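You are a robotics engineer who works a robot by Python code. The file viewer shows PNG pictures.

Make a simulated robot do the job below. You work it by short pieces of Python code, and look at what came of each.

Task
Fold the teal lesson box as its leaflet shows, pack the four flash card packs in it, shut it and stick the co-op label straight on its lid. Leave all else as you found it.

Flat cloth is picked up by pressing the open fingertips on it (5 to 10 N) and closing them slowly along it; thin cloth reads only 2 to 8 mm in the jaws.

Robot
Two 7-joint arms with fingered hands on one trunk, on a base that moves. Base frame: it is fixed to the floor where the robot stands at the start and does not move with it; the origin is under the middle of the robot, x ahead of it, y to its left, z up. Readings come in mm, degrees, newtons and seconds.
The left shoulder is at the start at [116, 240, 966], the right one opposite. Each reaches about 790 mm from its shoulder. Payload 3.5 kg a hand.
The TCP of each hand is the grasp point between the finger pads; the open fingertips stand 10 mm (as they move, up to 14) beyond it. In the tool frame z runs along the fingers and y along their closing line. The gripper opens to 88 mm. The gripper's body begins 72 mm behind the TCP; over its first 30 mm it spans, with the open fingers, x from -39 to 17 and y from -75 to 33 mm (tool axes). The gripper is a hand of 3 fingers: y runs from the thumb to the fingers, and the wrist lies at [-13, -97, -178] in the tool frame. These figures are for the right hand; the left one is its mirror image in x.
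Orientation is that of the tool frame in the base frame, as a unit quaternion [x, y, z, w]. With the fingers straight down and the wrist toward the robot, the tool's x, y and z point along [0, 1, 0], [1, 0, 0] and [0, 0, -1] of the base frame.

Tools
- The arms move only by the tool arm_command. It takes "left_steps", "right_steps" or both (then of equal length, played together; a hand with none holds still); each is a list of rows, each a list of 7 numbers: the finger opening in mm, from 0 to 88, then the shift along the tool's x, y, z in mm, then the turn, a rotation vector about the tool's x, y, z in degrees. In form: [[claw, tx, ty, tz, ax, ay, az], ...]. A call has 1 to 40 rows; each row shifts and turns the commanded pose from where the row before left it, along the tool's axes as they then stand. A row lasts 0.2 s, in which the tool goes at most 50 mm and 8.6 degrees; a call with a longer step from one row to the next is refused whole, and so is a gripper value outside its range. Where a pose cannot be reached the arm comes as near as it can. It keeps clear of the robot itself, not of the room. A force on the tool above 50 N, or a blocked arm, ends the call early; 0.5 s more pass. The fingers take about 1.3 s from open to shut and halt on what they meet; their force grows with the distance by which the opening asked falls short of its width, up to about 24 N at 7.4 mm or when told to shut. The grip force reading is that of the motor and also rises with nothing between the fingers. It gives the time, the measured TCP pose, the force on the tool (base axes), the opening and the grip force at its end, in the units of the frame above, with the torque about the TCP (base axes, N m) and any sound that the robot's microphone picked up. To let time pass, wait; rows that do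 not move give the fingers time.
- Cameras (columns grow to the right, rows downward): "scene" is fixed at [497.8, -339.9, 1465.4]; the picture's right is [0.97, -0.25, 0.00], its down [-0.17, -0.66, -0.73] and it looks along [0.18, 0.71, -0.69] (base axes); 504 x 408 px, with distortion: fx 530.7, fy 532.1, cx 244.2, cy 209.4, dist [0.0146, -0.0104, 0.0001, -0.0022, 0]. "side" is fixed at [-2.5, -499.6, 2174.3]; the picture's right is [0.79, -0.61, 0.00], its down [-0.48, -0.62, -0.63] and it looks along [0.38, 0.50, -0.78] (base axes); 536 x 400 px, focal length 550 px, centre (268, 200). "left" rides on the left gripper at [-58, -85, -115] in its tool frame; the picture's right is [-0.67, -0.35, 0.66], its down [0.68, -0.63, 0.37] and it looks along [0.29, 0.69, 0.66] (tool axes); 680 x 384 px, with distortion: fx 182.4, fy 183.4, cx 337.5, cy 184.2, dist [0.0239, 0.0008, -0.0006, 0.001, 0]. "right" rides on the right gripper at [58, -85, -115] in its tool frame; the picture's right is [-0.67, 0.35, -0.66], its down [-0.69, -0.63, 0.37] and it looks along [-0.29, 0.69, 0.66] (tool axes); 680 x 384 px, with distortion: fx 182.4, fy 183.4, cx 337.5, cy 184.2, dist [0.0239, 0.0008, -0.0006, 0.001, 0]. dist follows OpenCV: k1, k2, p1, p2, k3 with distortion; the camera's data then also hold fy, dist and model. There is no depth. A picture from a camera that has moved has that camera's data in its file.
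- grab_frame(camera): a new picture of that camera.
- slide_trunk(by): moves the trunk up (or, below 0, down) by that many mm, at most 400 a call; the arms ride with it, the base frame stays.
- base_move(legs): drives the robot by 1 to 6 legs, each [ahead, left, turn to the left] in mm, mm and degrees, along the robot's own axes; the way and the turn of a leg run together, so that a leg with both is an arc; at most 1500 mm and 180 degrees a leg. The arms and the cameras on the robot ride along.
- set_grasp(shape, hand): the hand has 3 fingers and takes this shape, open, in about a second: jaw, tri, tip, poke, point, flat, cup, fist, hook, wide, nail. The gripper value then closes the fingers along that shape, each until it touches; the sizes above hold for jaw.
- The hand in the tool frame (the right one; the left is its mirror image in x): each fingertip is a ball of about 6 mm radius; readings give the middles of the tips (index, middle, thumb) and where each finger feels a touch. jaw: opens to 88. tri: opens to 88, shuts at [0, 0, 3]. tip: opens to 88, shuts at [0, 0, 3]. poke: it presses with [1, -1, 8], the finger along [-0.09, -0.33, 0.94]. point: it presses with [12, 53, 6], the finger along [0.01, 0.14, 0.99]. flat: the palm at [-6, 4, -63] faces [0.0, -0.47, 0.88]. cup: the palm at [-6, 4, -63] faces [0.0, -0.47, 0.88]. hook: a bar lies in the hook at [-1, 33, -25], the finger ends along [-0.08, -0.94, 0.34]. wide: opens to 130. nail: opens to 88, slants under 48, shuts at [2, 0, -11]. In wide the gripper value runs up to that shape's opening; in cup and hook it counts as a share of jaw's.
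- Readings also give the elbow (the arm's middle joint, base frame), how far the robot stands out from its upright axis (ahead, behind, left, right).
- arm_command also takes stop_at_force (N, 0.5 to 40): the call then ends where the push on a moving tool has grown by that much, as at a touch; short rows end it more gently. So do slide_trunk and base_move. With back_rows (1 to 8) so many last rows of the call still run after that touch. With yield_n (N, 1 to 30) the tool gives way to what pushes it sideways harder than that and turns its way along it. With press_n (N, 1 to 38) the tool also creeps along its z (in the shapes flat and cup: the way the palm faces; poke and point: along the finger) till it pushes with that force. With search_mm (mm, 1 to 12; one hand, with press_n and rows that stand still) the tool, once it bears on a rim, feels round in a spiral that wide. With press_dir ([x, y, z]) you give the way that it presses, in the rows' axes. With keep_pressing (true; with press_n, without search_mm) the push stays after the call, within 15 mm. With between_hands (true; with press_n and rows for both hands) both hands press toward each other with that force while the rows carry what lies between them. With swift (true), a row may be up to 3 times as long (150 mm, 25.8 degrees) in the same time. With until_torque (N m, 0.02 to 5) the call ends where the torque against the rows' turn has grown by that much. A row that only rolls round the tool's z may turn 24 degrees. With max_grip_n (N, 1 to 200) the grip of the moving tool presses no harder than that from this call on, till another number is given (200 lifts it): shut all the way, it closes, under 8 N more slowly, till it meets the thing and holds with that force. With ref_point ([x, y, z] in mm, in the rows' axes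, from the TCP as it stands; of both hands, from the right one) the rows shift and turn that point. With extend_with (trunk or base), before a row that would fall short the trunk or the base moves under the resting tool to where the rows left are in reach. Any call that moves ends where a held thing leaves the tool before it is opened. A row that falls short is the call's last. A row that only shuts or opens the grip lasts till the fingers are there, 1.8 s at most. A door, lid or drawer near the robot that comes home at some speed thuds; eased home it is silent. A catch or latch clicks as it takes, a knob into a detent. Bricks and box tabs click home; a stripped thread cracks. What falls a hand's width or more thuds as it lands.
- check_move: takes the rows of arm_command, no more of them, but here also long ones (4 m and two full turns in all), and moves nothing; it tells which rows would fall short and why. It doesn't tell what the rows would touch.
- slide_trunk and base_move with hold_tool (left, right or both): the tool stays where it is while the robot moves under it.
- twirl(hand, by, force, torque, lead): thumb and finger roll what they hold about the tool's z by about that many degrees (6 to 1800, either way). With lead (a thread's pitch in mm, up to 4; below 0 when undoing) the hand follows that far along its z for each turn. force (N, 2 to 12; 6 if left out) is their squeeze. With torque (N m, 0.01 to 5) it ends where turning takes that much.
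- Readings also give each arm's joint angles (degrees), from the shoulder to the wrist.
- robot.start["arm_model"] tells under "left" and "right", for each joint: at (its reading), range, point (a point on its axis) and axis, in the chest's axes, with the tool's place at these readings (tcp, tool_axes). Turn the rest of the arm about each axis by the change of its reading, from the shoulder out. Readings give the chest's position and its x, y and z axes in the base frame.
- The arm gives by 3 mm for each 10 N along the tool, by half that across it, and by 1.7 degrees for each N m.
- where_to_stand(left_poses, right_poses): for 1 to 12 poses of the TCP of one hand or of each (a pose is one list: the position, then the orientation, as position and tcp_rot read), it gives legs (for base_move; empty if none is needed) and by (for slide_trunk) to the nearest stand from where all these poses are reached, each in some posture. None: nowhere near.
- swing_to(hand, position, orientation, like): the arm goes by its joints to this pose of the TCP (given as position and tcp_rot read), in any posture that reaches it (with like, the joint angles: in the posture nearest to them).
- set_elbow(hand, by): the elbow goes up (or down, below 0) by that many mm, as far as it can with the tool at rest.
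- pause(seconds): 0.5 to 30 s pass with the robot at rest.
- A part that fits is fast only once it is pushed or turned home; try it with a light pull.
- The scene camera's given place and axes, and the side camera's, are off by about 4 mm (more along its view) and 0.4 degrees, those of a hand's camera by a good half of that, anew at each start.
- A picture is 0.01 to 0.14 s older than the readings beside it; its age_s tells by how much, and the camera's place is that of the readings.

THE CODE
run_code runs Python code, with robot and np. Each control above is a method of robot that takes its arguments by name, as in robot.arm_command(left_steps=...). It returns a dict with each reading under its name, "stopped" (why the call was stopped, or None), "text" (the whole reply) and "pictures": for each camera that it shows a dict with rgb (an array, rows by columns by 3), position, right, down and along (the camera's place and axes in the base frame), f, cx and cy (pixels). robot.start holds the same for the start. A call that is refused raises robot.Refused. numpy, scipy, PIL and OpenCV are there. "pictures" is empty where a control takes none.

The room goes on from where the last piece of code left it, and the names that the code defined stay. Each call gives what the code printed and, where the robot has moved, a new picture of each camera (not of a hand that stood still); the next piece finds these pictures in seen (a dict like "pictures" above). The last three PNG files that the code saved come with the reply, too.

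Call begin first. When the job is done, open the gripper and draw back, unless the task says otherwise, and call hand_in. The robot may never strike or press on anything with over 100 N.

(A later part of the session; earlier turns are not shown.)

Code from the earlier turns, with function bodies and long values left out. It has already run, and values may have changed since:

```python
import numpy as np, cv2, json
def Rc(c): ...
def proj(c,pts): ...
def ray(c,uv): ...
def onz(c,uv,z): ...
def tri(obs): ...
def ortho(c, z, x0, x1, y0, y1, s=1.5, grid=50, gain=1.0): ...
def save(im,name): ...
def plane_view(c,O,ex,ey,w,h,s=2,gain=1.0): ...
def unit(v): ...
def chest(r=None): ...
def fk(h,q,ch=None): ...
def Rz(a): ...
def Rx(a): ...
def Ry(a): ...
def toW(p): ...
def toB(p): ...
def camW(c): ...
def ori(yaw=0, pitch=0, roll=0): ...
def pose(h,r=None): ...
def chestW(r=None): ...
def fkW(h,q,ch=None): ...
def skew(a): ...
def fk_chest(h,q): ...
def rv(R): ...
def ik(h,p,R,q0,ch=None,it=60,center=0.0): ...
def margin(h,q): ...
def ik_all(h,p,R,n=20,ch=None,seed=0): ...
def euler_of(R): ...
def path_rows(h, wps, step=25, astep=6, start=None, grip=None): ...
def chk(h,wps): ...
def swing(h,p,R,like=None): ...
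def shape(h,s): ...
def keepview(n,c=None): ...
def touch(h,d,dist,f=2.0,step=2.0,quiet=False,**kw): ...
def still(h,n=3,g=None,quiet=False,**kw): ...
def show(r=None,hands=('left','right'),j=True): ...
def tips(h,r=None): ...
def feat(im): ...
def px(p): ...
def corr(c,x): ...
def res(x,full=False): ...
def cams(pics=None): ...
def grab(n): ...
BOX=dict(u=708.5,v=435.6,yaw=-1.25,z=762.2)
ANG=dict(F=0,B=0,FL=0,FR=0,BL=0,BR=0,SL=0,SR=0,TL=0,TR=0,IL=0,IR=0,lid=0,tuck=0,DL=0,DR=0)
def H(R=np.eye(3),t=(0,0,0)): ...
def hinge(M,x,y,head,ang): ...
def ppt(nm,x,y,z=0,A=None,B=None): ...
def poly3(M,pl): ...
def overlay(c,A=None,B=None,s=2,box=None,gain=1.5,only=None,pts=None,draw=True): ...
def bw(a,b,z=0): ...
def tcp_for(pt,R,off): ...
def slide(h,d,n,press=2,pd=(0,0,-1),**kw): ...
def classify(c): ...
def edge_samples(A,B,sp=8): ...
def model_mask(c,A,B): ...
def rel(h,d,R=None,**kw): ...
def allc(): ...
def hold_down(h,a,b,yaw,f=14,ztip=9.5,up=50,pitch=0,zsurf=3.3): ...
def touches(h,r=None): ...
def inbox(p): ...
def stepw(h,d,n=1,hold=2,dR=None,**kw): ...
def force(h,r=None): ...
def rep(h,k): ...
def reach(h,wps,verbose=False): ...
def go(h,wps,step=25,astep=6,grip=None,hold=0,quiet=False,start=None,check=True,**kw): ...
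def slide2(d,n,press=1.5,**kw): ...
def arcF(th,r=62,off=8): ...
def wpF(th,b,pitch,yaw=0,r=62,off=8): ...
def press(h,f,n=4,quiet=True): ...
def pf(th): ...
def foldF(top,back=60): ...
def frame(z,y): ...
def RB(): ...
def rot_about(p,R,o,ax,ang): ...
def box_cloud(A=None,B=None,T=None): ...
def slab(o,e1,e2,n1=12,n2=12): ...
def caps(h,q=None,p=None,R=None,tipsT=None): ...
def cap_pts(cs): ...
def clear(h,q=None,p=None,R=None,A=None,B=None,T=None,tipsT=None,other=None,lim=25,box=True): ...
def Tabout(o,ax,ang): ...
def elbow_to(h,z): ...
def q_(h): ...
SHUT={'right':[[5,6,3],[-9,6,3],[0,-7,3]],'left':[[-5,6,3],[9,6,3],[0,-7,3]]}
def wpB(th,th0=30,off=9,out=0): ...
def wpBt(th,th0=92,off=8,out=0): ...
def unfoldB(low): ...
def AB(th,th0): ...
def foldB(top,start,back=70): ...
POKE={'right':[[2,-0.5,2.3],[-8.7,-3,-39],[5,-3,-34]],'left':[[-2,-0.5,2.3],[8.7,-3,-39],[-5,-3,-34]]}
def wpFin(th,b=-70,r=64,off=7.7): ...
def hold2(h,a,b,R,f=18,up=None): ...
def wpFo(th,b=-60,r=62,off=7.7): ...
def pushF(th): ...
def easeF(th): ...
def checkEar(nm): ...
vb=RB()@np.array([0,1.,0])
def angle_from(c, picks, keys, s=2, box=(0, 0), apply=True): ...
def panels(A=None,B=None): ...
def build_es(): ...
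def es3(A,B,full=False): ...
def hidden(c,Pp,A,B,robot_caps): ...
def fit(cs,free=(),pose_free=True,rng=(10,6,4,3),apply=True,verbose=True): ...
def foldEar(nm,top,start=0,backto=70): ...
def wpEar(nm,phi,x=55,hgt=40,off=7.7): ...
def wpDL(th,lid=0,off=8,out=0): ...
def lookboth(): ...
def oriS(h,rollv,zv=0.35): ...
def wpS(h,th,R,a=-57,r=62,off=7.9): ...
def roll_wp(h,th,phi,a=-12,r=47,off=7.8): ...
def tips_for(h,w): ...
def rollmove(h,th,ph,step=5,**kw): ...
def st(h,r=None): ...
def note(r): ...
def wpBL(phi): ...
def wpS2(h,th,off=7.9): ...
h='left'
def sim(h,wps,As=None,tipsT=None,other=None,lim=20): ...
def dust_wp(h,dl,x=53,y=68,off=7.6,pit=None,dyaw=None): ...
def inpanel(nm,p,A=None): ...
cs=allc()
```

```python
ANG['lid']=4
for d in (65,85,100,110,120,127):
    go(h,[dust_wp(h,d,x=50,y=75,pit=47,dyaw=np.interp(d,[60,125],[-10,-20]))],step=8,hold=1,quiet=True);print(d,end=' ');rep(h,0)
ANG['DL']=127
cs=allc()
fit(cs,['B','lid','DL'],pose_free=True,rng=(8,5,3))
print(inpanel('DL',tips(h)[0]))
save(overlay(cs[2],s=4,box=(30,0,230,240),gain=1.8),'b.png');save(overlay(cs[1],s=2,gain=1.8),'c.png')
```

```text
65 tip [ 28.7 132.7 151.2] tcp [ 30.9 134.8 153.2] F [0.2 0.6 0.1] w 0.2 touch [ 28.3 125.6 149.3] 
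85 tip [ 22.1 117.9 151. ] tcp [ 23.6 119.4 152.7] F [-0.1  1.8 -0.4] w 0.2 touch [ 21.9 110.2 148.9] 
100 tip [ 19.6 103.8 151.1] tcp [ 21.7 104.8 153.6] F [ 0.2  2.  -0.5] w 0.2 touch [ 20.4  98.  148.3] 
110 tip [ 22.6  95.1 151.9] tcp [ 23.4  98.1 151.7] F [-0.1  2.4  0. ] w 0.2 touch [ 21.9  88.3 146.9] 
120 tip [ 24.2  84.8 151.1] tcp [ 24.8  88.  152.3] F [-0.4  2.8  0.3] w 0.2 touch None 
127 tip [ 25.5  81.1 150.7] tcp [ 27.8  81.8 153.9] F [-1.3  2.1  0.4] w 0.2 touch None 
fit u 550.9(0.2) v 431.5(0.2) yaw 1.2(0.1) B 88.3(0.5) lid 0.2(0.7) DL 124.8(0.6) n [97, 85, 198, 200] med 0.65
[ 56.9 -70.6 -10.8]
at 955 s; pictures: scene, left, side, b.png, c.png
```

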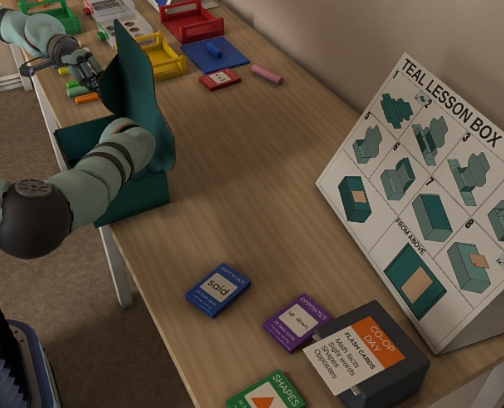

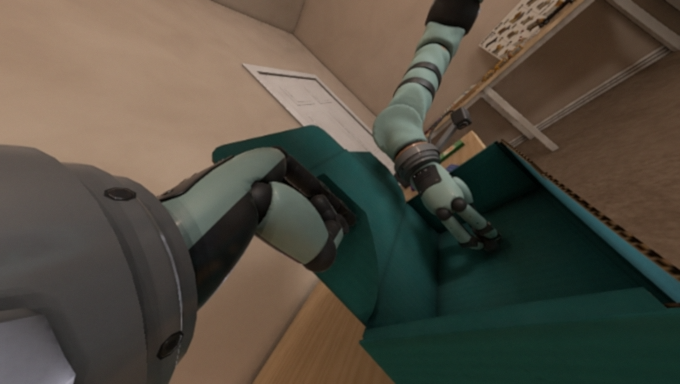

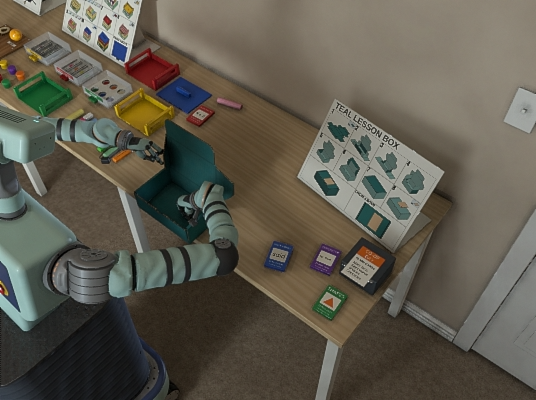

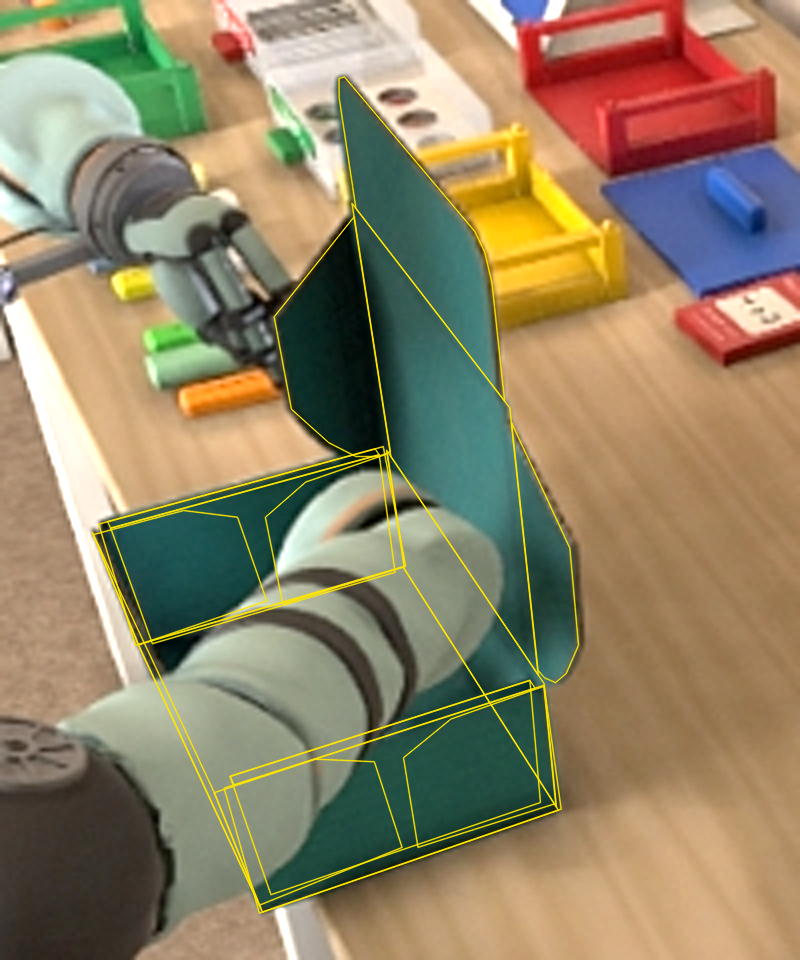

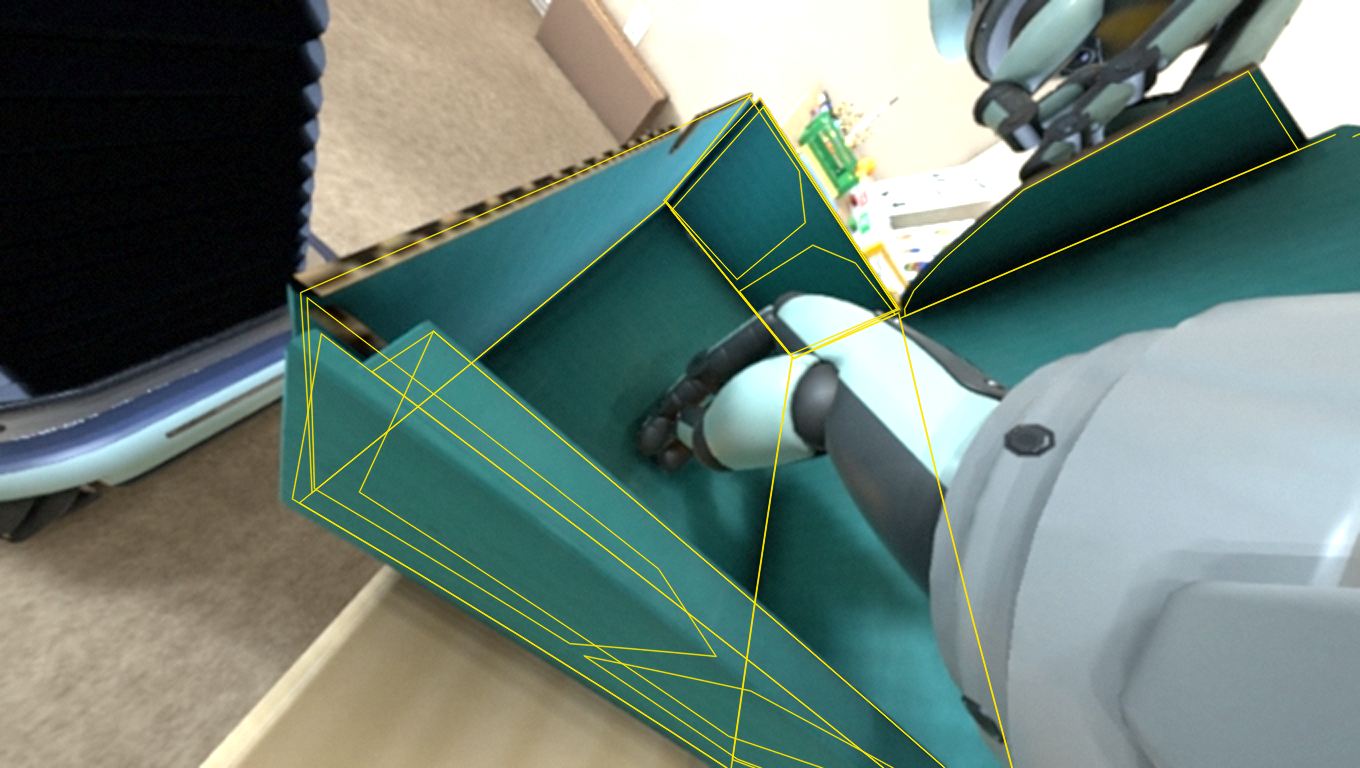

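```python
ANG['lid']=3
for d in (115,100,85,70):
    go(h,[dust_wp(h,d,x=50,y=75,pit=47,dyaw=-15)],step=8,hold=0,quiet=True)
still(h,3,quiet=True);rep(h,0)
ANG['DL']=92
cs=allc()
fit(cs,['B','lid','DL'],pose_free=False,rng=(8,5,3))
save(overlay(cs[0],s=2,box=(200,50,680,384),gain=1.8),'a.png');save(overlay(cs[2],s=4,box=(30,0,230,240),gain=1.8),'b.png');save(overlay(cs[1],s=2,gain=1.8),'c.png')
```

```text
tip [ 29.5 128.4 152.5] tcp [ 31.1 130.8 153.5] F [-0.3 -0.5  0.1] w 0.2 touch None 
fit B 89.3(0.3) lid 0.2(0.5) DL 87.0(0.6) n [142, 91, 194, 197] med 0.59
at 959 s; pictures: scene, left, side, a.png, b.png, c.png
```

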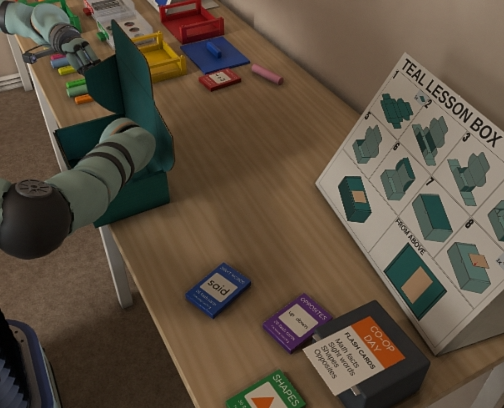

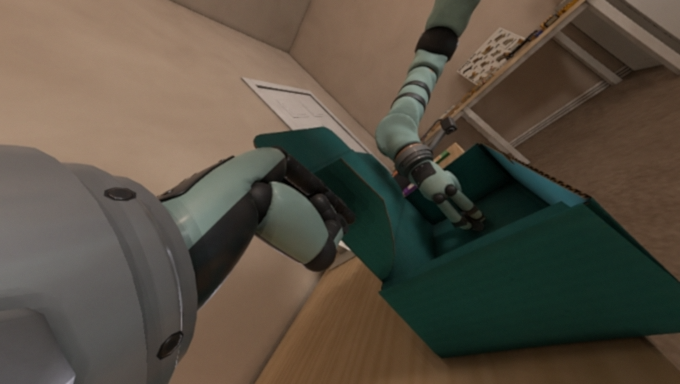

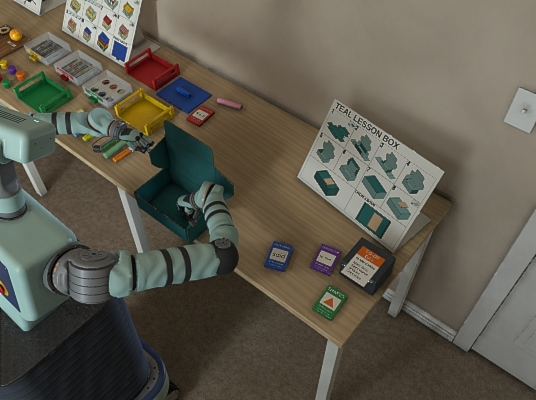

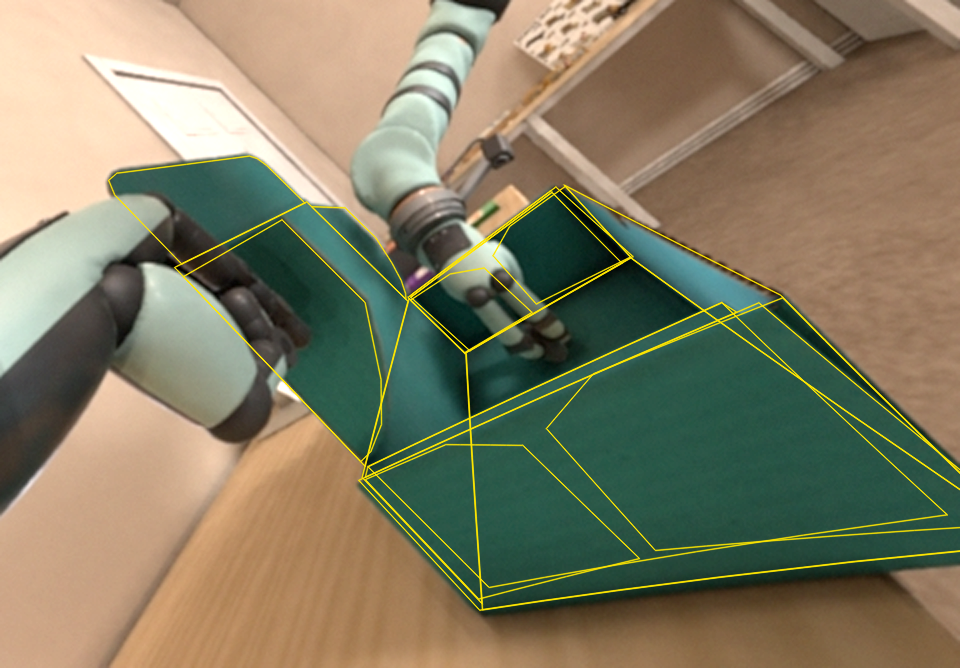

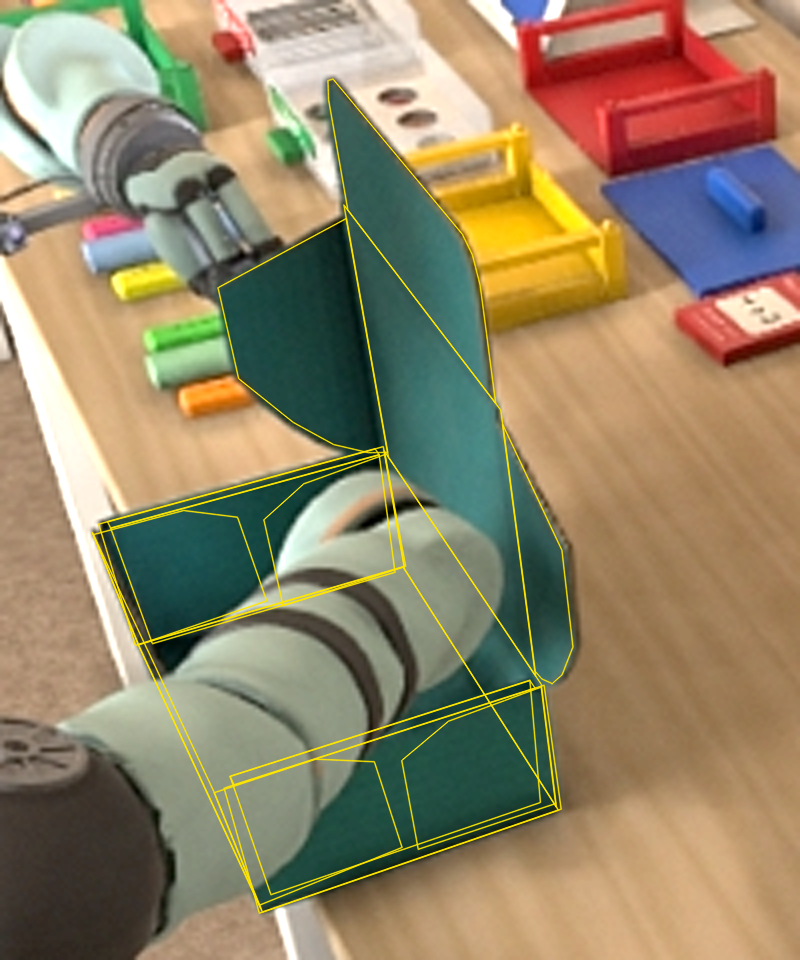

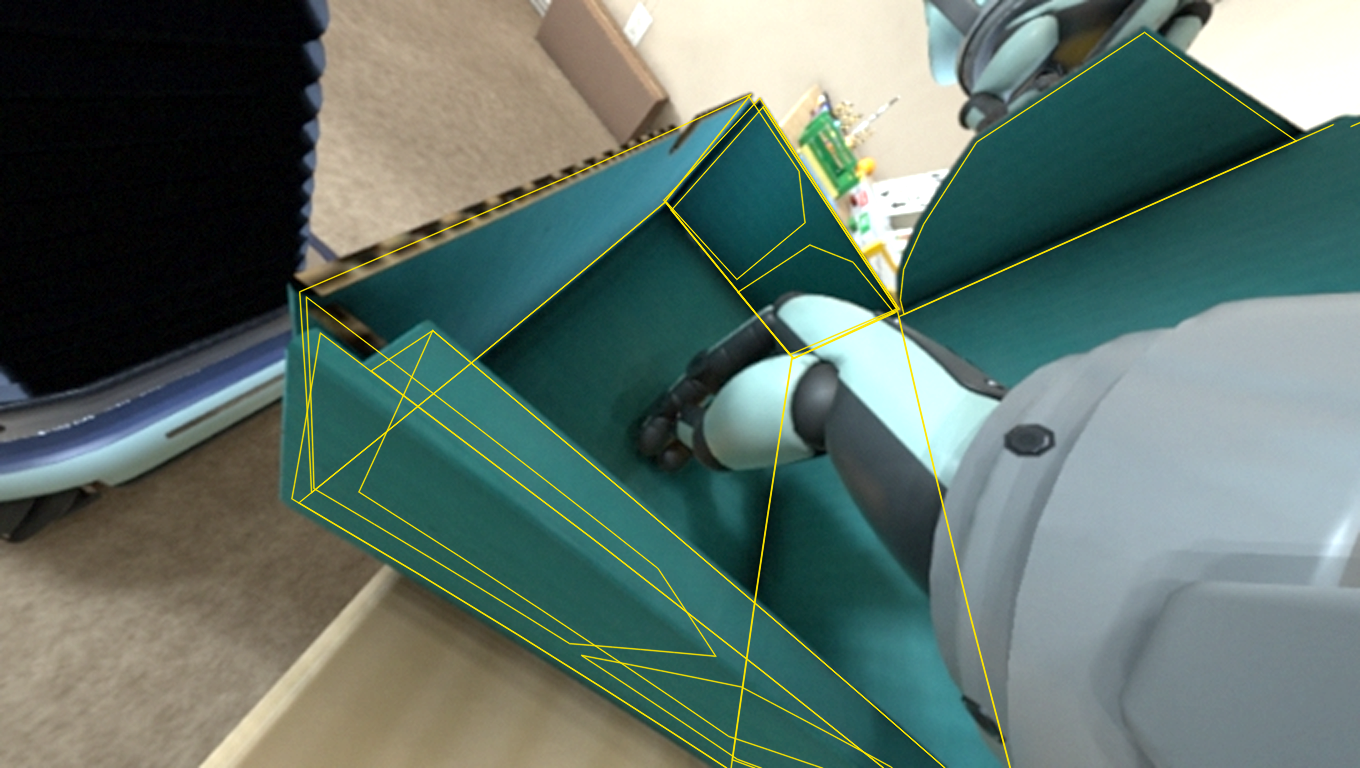

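```python
ANG['lid']=0.5
for d in (90,105,118,127,134):
    go(h,[dust_wp(h,d,x=51,y=72,pit=50,dyaw=np.interp(d,[90,130],[-15,-27]))],step=8,hold=1,quiet=True);print(d,end=' ');rep(h,0)
ANG['DL']=134
cs=allc()
fit(cs,['B','lid','DL'],pose_free=False,rng=(8,5,3))
print(inpanel('DL',tips(h)[0]))
save(overlay(cs[2],s=4,box=(30,0,230,240),gain=1.8),'b.png');save(overlay(cs[1],s=2,gain=1.8),'c.png')
```

```text
90 tip [ 23.5 112.  151.5] tcp [ 25.4 115.9 153.1] F [-0.3 -0.3 -0.6] w 0.2 touch None 
105 tip [ 25.  100.2 152.5] tcp [ 26.3 102.3 153.8] F [ 0.3 -0.2 -0.3] w 0.2 touch [ 25.2  93.6 149.9] 
118 tip [ 26.   85.  151.6] tcp [ 27.1  87.2 152.9] F [ 0.2  1.6 -0.2] w 0.2 touch [ 26.3  78.7 148.8] 
127 tip [ 29.7  81.6 151.2] tcp [ 30.7  83.9 152.5] F [-0.1  2.1 -0.2] w 0.2 touch [ 34.4  77.2 149.3] 
134 tip [ 32.7  76.  151.3] tcp [ 34.3  78.  152.8] F [-1.3  1.9  0.8] w 0.2 touch [ 39.3  72.5 148.4] 
fit B 87.1(0.4) lid 2.0(0.5) DL 132.0(0.4) n [76, 83, 200, 180] med 0.59
[ 53.9 -71.9  -9.4]
at 963 s; pictures: scene, left, side, b.png, c.png
```

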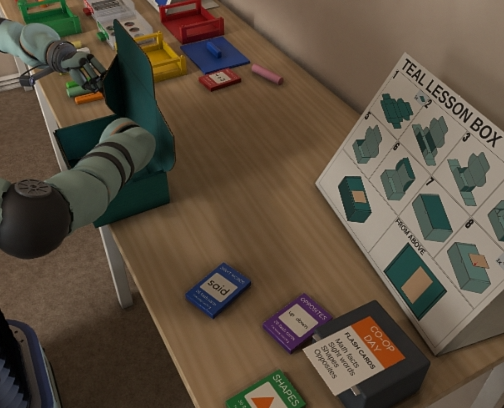

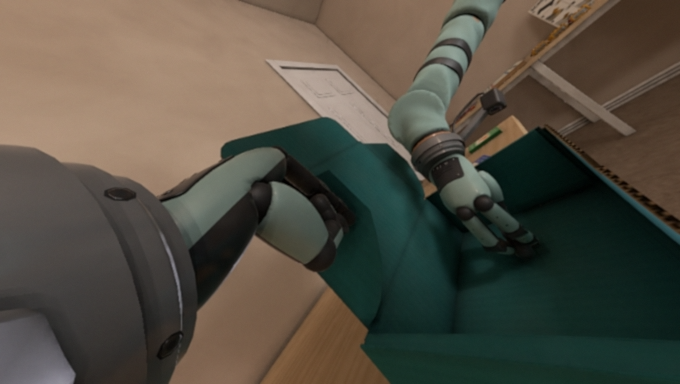

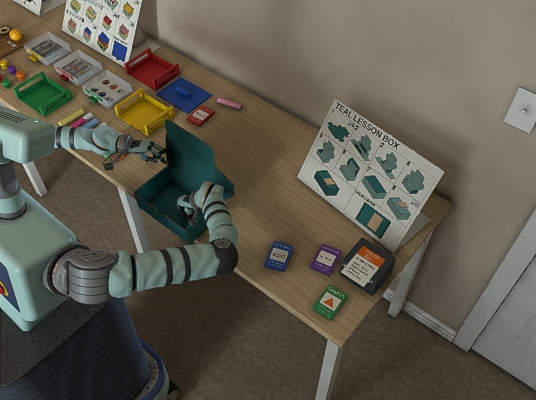

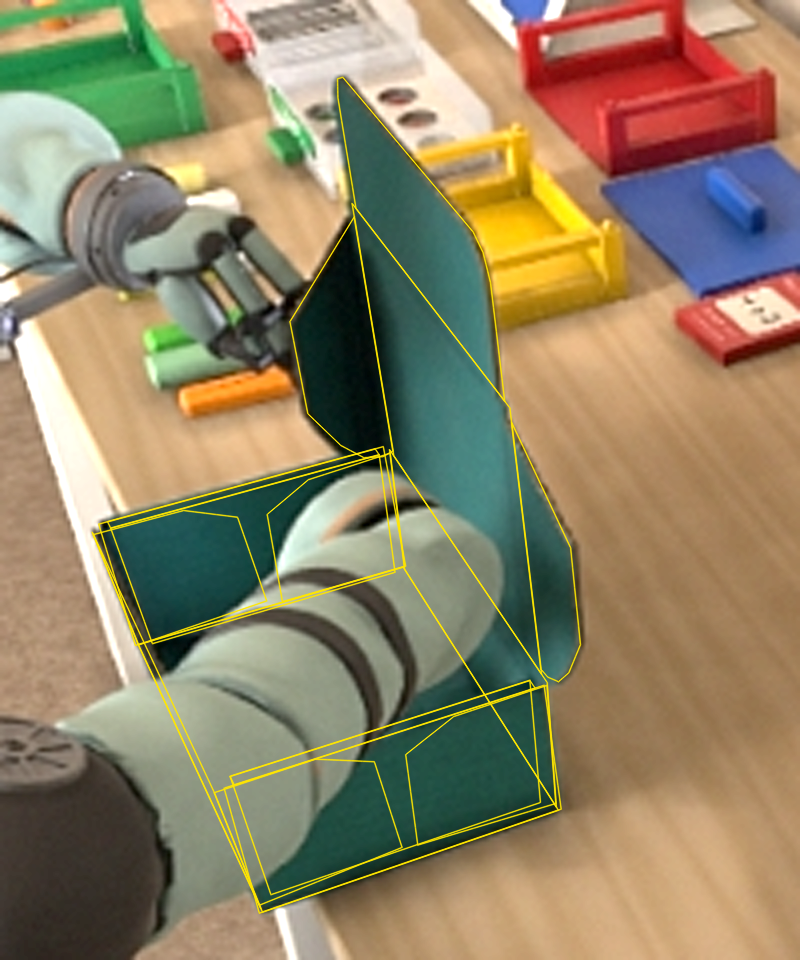

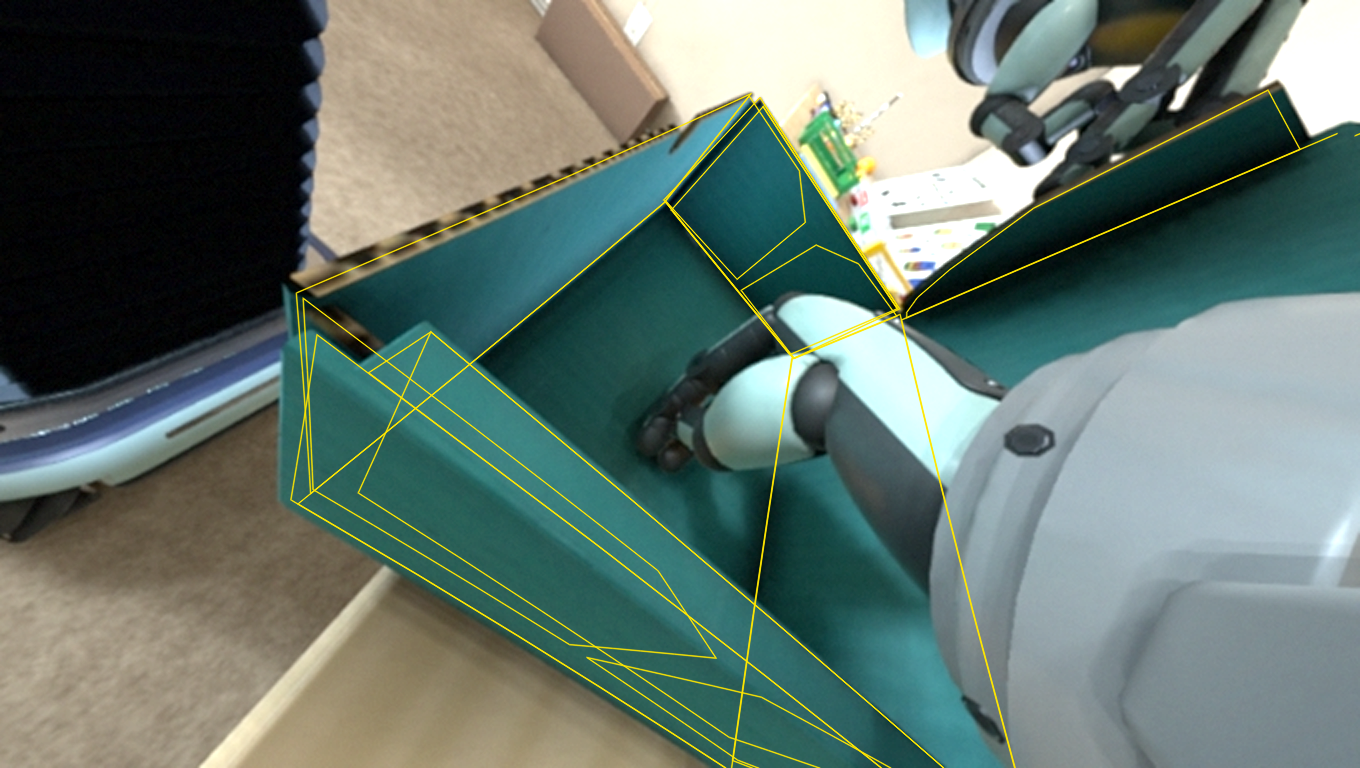

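```python
for d in (120,105,90,75):
    go(h,[dust_wp(h,d,x=51,y=72,pit=47,dyaw=-15)],step=6,hold=0,quiet=True)
still(h,3,quiet=True);rep(h,0)
ANG['DL']=93
cs=allc()
fit(cs,['B','lid','DL'],pose_free=False,rng=(6,4,3))
save(overlay(cs[2],s=4,box=(30,0,230,240),gain=1.8),'b.png')
```

```text
tip [ 33.8 124.  151.5] tcp [ 35.  126.6 152.5] F [ 0.2 -0.3 -0.1] w 0.2 touch None 
fit B 89.3(0.3) lid -0.7(0.5) DL 95.9(0.7) n [136, 91, 194, 197] med 0.6
at 968 s; pictures: scene, left, side, b.png
```

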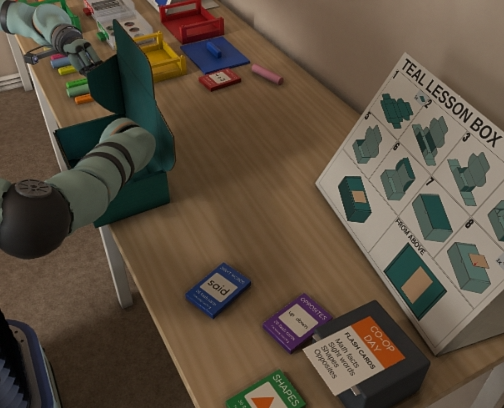

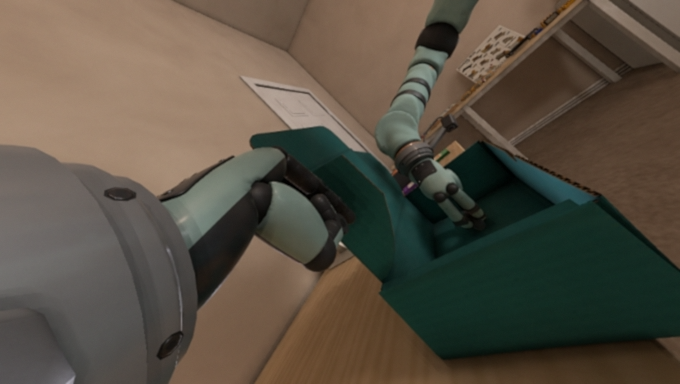

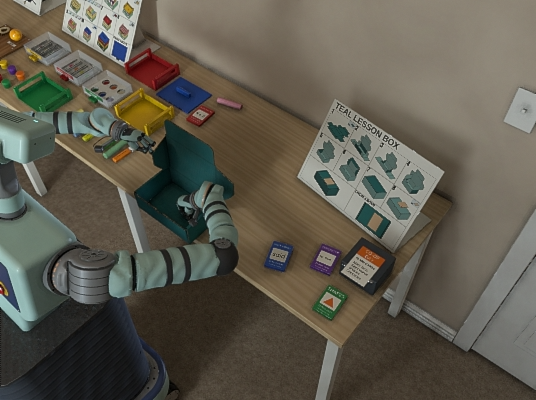

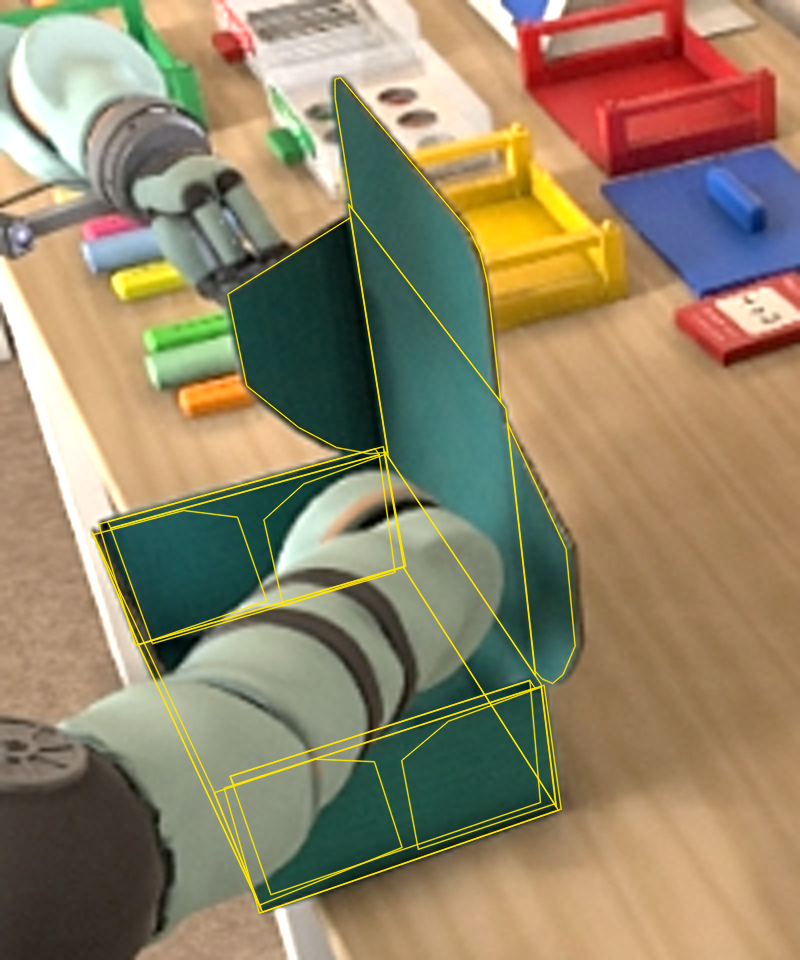

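```python
Rh=ori(-62+BOX['yaw'],0)
wl=[(bw(15,160,160),pose('left')[1]),(bw(-35,130,170),Rh),(bw(-32,40,150),Rh),(bw(-32,40,8),Rh)]
sim('left',wl,None,SHUT['left'])
Rr=pose('right')[1]
p0,R0_=dust_wp('right',0,off=16)
wr=[(bw(-5,-42,130),Rr),(bw(-11,-205,150),Rr),(bw(20,-205,150),R0_),(p0-vb*40,R0_),(p0,R0_)]
sim('right',wr+[dust_wp('right',d) for d in (60,90,130)],[None]*5+[{'DR':d} for d in (60,90,130)],POKE['right'])
```

```text
0 1/1 [ 15. 160. 160.] q [ 46  67 -47  97 -27  42  72] e 0.0 {}
1 2/4 [-10. 145. 165.] q [ 84  79 -87 114 -42  18 117] e 0.0 {}
1 4/4 [-35. 130. 170.] q [ 137   58 -141  118  -37    7  147] e 0.0 {'fing': ('DL', 19)}
2 1/3 [-34. 100. 163.] q [ 137   51 -141  117  -22    3  139] e 0.0 {}
2 3/3 [-32.  40. 150.] q [ 136   39 -137  112    2   -1  126] e 0.0 {}
3 2/4 [-32.  40.  79.] q [ 122   38 -133  109   15  -10  109] e 0.0 {}
3 4/4 [-32.  40.   8.] q [ 107   37 -126  102   23  -15   94] e 0.0 {'fing': ('base', -3), 'fing_table': -1, 'thumb': ('base', -4), 'thumb_table': -2}
0 2/4 [ -5. -39.  68.] q [ 78  49 -76  91 -85  55 118] e 0.0 {}
0 4/4 [ -5. -42. 130.] q [ 84  54 -75  95 -83  59 120] e 0.0 {}
1 2/5 [  -7. -107.  138.] q [ 81  63 -73  97 -78  63 110] e 0.0 {}
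1 5/5 [ -11. -205.  150.] q [ 77  75 -71  95 -71  71  93] e 0.0 {}
2 1/3 [  -1. -205.  150.] q [ 72  73 -66  88 -61  72  81] e 0.0 {}
2 3/3 [  20. -205.  150.] q [ 62  66 -59  73 -45  83  60] e 0.0 {}
3 2/2 [  94. -199.  148.] q [ 74  49 -65  39 -53 101  49] e 0.0 {'fing': ('DR', 19)}
4 1/1 [  95. -159.  148.] q [ 74  49 -63  47 -51  92  56] e 0.0 {'palm': ('DR', 16), 'fing': ('DR', 7), 'thumb': ('DR', 9)}
5 2/2 [  36. -139.  150.] q [ 58  58 -53  74 -39  72  63] e 0.0 {'fing': ('DR', 0)}
6 1/1 [  25. -114.  150.] q [ 54  60 -52  85 -36  57  71] e 0.0 {'fing': ('DR', 0)}
7 1/1 [ 33. -79. 150.] q [ 55  58 -53  91 -34  41  78] e 0.0 {'palm': ('DR', 17), 'fing': ('DR', -2)}
at 968 s; pictures: none, as the robot has not moved
```

```python
for yw,a,b,pt in ((-82,-45,20,0),(-85,-48,0,0),(-78,-42,30,0)):
    print(yw,a,b)
    Rh=ori(yw+BOX['yaw'],pt)
    wl=[(bw(15,160,160),pose('left')[1]),(bw(a,150,150),Rh),(bw(a,b,130),Rh),(bw(a,b,8),Rh)]
    sim('left',wl,None,SHUT['left'],lim=30)
```

```text
-82 -45 20
0 1/1 [ 15. 160. 160.] q [ 46  67 -47  97 -27  42  72] e 0.0 {}
1 2/4 [-15. 155. 155.] q [ 73  77 -74 108 -45  34 102] e 0.0 {}
1 4/4 [-45. 150. 150.] q [100  72 -98 114 -73  41 134] e 0.0 {}
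2 2/4 [-45.  85. 140.] q [102  61 -99 111 -80  36 149] e 0.0 {}
2 4/4 [-45.  20. 130.] q [ 105   50 -100  106  -85   34  161] e 0.0 {}
3 2/4 [-45.  20.  69.] q [ 95  46 -98 103 -95  32 163] e 0.0 {'wrist': ('DL', 13), 'flange': ('DL', 17), 'fing': ('F', 22), 'thumb': ('F', 24)}
3 4/4 [-45.  20.   8.] q [  80   42  -89   97 -106   37  159] e 0.0 {'fore': ('DL', 17), 'wrist': ('DL', 9), 'flange': ('DL', 15), 'palm': ('F', 19), 'fing': ('base', -4), 'fing_table': -1, 'thumb': ('base', -4), 'thumb_table': -2}
-85 -48 0
0 1/1 [ 15. 160. 160.] q [ 46  67 -47  97 -27  42  72] e 0.0 {}
1 2/4 [-17. 155. 155.] q [ 72  76 -73 108 -46  36 100] e 0.0 {}
1 4/4 [-48. 150. 150.] q [ 98  72 -95 113 -72  44 129] e 0.0 {}
2 2/5 [-48.  90. 142.] q [100  62 -96 111 -78  40 142] e 0.0 {}
2 5/5 [-48.  -0. 130.] q [103  46 -97 104 -85  36 157] e 0.0 {}
3 2/4 [-48.  -0.  69.] q [ 95  43 -97 100 -92  33 159] e 0.0 {'wrist': ('DL', 18), 'flange': ('DL', 24), 'fing': ('F', 19), 'thumb': ('F', 22)}
3 4/4 [-48.  -0.   8.] q [  83   39  -92   94 -101   35  157] e 0.0 {'fore': ('DL', 11), 'wrist': ('DL', 11), 'flange': ('DL', 21), 'palm': ('F', 16), 'fing': ('base', -4), 'fing_table': -1, 'thumb': ('base', -5), 'thumb_table': -2}
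-78 -42 30
0 1/1 [ 15. 160. 160.] q [ 46  67 -47  97 -27  42  72] e 0.0 {}
1 2/4 [-13. 155. 155.] q [ 74  77 -76 109 -45  31 105] e 0.0 {}
1 4/4 [-42. 150. 150.] q [ 104   72 -102  115  -73   37  140] e 0.0 {}
2 2/4 [-42.  90. 140.] q [ 106   62 -103  113  -80   32  155] e 0.0 {}
2 4/4 [-42.  30. 130.] q [ 107   51 -103  108  -87   30  168] e 0.0 {}
3 2/4 [-42.  30.  69.] q [ 115   40 -125  104  -63    7  160] e 0.0 {'wrist': ('DL', 15), 'flange': ('DL', 16), 'fing': ('F', 26), 'thumb': ('F', 25)}
3 4/4 [-42.  30.   8.] q [ 108   34 -128   98  -35    1  134] e 0.0 {'fore': ('DL', 24), 'wrist': ('DL', 11), 'flange': ('DL', 15), 'palm': ('F', 23), 'fing': ('base', -4), 'fing_table': -1, 'thumb': ('base', -5), 'thumb_table': -2}
at 968 s; pictures: none, as the robot has not moved
```

```python
go('left',[(bw(20,170,165),pose('left')[1]),(bw(-20,200,300),ori(-70,30))],quiet=True)
shape('left','jaw');still('left',1,g=0,quiet=True)
Rh=ori(-30+BOX['yaw'],0)
for m,q,e in ik_all('left',bw(-40,170,300),Rh,n=25): print(round(m),q.round(),toW(e).round() if False else e.round())
print(q_('left'))
```

```text
[[-5.1, 46.2, 3.3], [8.6, 43.0, 2.4], [-0.3, -48.6, 2.0]] 78.2
19 [  70.   61.  -26.  125.  112. -114.   79.] [ 349.  892. 1091.]
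18 [ 82.  74. -44. 126. 109. -94.  72.] [ 325.  914. 1156.]
18 [ 131.   82. -104.  126. -106.   58. -149.] [ 278.  899. 1282.]
17 [ 129.   82. -102.  127.  106.  -59.   62.] [ 279.  901. 1279.]
15 [ 153.   76. -132.  126.  107.  -42.   56.] [ 258.  868. 1337.]
14 [  94.   79.  -59.  126. -119.   82. -158.] [ 310.  917. 1196.]
7 [-33. 140.  58. 118. 115. -49.  52.] [ 247.  872. 1303.]
2 [  66.   51.  -17.  125. -159.  131.  170.] [ 363.  864. 1048.]
[ 73.8  92.7 -57.7 113.8 -39.2  41.9 111. ]
at 975 s; pictures: scene, left, side
```

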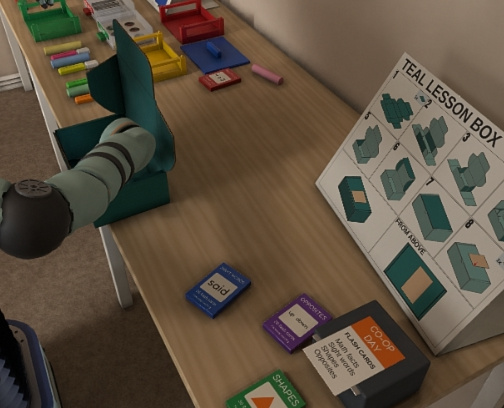

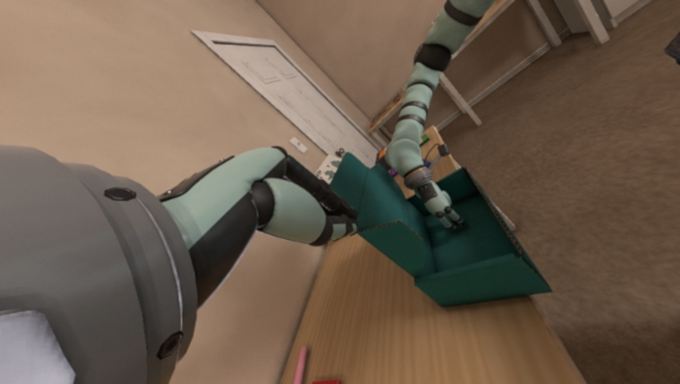

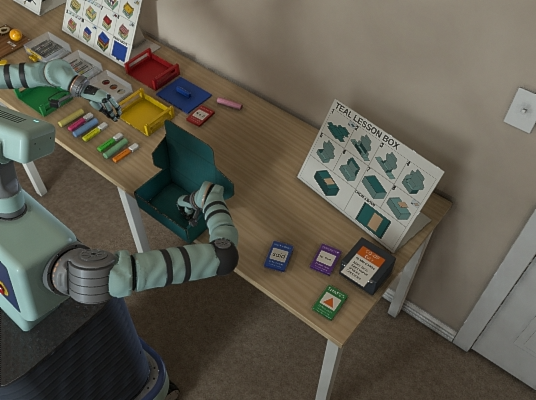

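```python
go('left',[(bw(0,290,370),ori(-60,30))],quiet=True)
Rt=ori(-25,25);pt=bw(30,290,370)
S=ik_all('left',pt,Rt,n=25)
for m,q,e in S: print(round(m),q.round(),e.round())
q,e=ik('left',pt,Rt,np.array([50,40,-25,100,100,-80,10.]),center=1);print(q.round(),e,q_('left'))
# joint-space preview
q0=np.array(q_('left'))
for t in np.linspace(0,1,7):
    qq=q0+(q-q0)*t;pp,RR,_,_=fkW('left',qq);print(inbox(pp).round(),clear('left',qq,pp,RR,lim=80))
```

```text
27 [ 48.  80.  -4. 117.  98. -73.  42.] [ 246.  964. 1103.]
27 [ 48.  64.   6. 117.  98. -94.  45.] [ 285.  933. 1041.]
27 [  53.   45.   17.  117.  100. -120.   49.] [334. 867. 989.]
27 [ 53.  92. -17. 117.  99. -58.  40.] [ 220.  971. 1156.]
25 [-16. 122.  36. 112. 109. -27.  28.] [ 179.  938. 1265.]
24 [120. 104. -96. 120.  98. -37.  36.] [ 192.  959. 1234.]
18 [ 140.   -5.  118.  119.  -14. -122.  -62.] [ 351.  528. 1277.]
15 [  1. 132.  13. 113. 125. -15.  12.] [ 172.  909. 1308.]
13 [128. -10. 105. 120.  79. 139.  31.] [ 374.  523. 1222.]
12 [ 124.  -11.  101.  120.   12. -144.  -35.] [ 380.  524. 1205.]
8 [  49.   59.    9.  117. -144.  100.  164.] [ 298.  918. 1024.]
8 [ 100.  103.  -74.  119. -102.   40. -164.] [ 195.  963. 1222.]
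7 [  4. 140.   4. 114. -12.   9. 142.] [ 169.  879. 1338.]
6 [  71.  100.  -42.  118. -104.   46. -166.] [ 203.  968. 1199.]
6 [ -11.  123.   30.  113.  -83.   25. -166.] [ 178.  935. 1272.]
3 [  4. 144.   1. 114.  17.   9. 114.] [ 169.  865. 1348.]
[ 47.  77.  -1. 117.  98. -78.  43.] 5.684341886080801e-13 [ 75.6 102.7 -53.9 104.8 -36.9  52.4 110.6]
[ -4. 288. 374.] {}
[ 31. 248. 444.] {}
[ 62. 245. 495.] {}
[ 87. 264. 506.] {}
[ 96. 284. 476.] {}
[ 77. 291. 423.] {}
[ 30. 290. 370.] {}
at 976 s; pictures: scene, left, side
```

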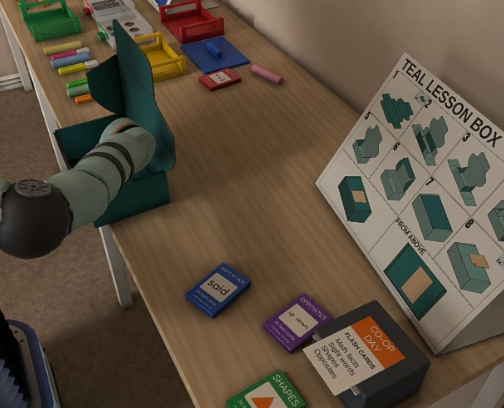

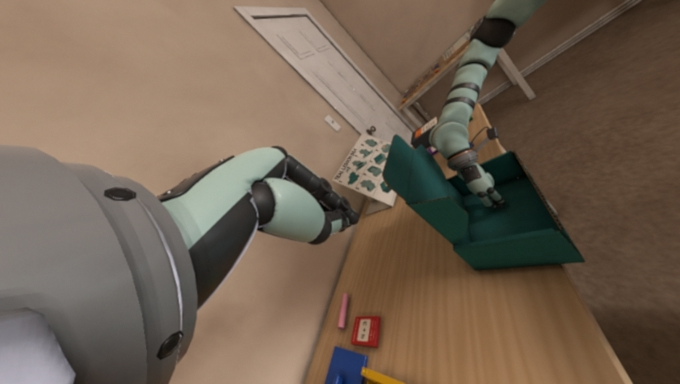

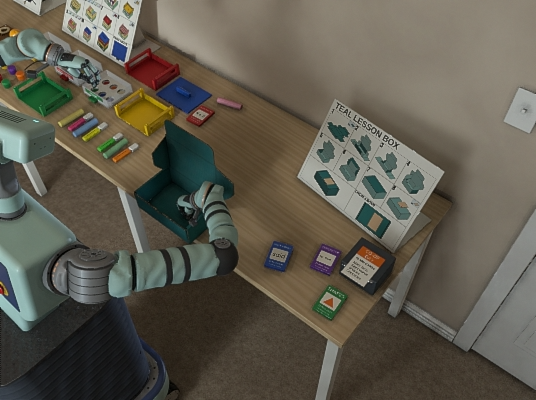

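```python
swing('left',pt,Rt,like=[48,64,6,117,98,-94,45])
go('right',wr[:2],quiet=False)
wl=[(bw(-40,200,230),ori(-28,10)),(bw(-30,45,150),Rh),(bw(-20,40,8),Rh)]
sim('left',wl,None,SHUT['left'],lim=30)
```

```text
L [ 573.7  723.  1129.4] ypr [-24.8  25.2  -0.1] F [ 0.1 -0.4  0.3] w 0.0 g 23.9 q [ 48  86  -7 118  99 -66  42]
  | right_touch: [[3.4, -6.9, 1.3], [-6.5, -4.9, 0.6], -]
R [543.9 221.9 900. ] ypr [91.6  3.  -0.2] F [ 0.6  0.2 -0.3] w 0.1 g 24.6 q [ 74  75 -68  96 -73  71  93]
0 3/6 [ -4. 245. 300.] q [ 50  84 -17 128  92 -70  54] e 0.0 {}
0 6/6 [-40. 200. 230.] q [ 53  77 -29 136  85 -79  66] e 0.0 {}
1 2/5 [-36. 138. 198.] q [ 64  63 -43 132  81 -90  77] e 0.0 {}
1 5/5 [-30.  45. 150.] q [ 74  45 -58 120  77 -96  87] e 0.0 {}
2 2/4 [-25.  42.  79.] q [ 66  41 -62 115  64 -88  82] e 0.0 {'thumb': ('F', 29)}
2 4/4 [-20.  40.   8.] q [ 59  37 -65 108  52 -79  77] e 0.0 {'flange': ('F', 25), 'palm': ('F', 23), 'fing': ('base', -3), 'fing_table': -1, 'thumb': ('base', -5), 'thumb_table': -2}
at 982 s; pictures: scene, right, left, side
```

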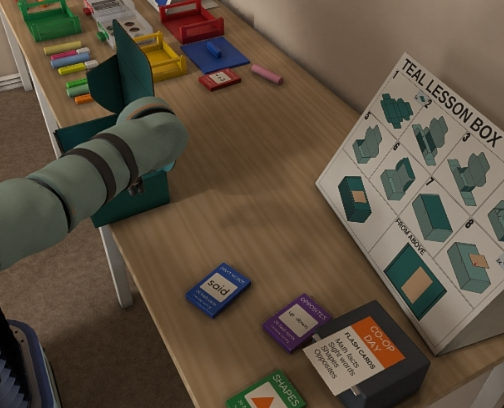

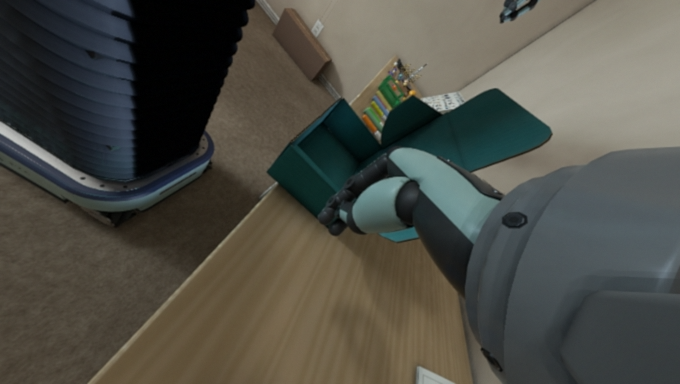

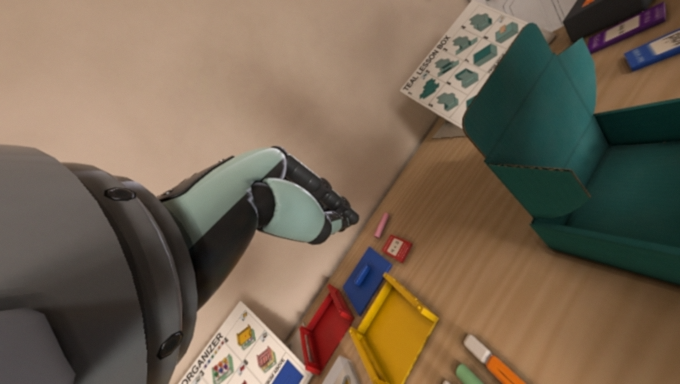

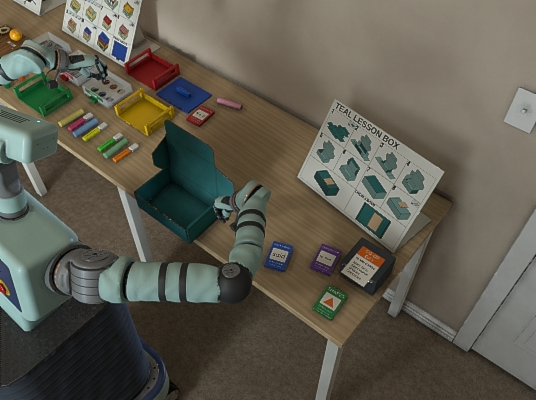

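```python
go('left',[(bw(-25,200,250),ori(-28,15)),(bw(-25,45,160),Rh)],quiet=True)
hold2('left',-12,35,Rh,18)
h='right'
go(h,[wr[2]],quiet=True)
shape(h,'poke');still(h,2,g=0,quiet=True)
cs=allc()
fit(cs,['F','B','lid','DL','DR'],rng=(6,4,3))
p0,R0_=dust_wp('right',0,off=16)
sim('right',[(p0-vb*40,R0_),(p0,R0_)]+[dust_wp('right',d) for d in (60,90,130)],[None]*2+[{'DR':d} for d in (60,90,130)],POKE['right'],other=caps('left',q_('left'),*pose('left')))
```

```text
L [538.  466.3 770.1] ypr [-29.1   0.3   0.4] F [ 1.7  0.9 13.8] w 0.0 g 24.4 q [ 57  35 -61 106  52 -81  74]
[[1.1, 2.9, 3.5], [-8.1, -2.5, -38.5], [10.8, 0.5, -31.1]] 0.1
fit u 551.4(0.2) v 432.0(0.4) yaw 1.0(0.1) F 84.6(0.3) B 89.1(0.6) lid 0.0(0.9) DL 95.4(1.1) DR -1.7(0.7) n [60, 155, 112, 192] med 0.43
0 2/2 [  94. -199.  149.] q [ 73  50 -61  42 -55  99  52] e 0.0 {'fing': ('DR', 17)}
1 1/1 [  94. -159.  149.] q [ 73  49 -60  49 -53  90  59] e 0.0 {'palm': ('DR', 14), 'fing': ('DR', 4), 'thumb': ('DR', 5)}
2 2/2 [  36. -139.  149.] q [ 57  58 -50  76 -41  71  66] e 0.0 {'fing': ('DR', 0)}
3 1/1 [  25. -114.  149.] q [ 53  60 -49  87 -39  56  73] e 0.0 {'fing': ('DR', 0)}
4 1/1 [ 32. -79. 149.] q [ 54  58 -50  92 -37  41  82] e 0.0 {'palm': ('DR', 17), 'fing': ('DR', -2)}
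at 996 s; pictures: scene, right, left, side
```

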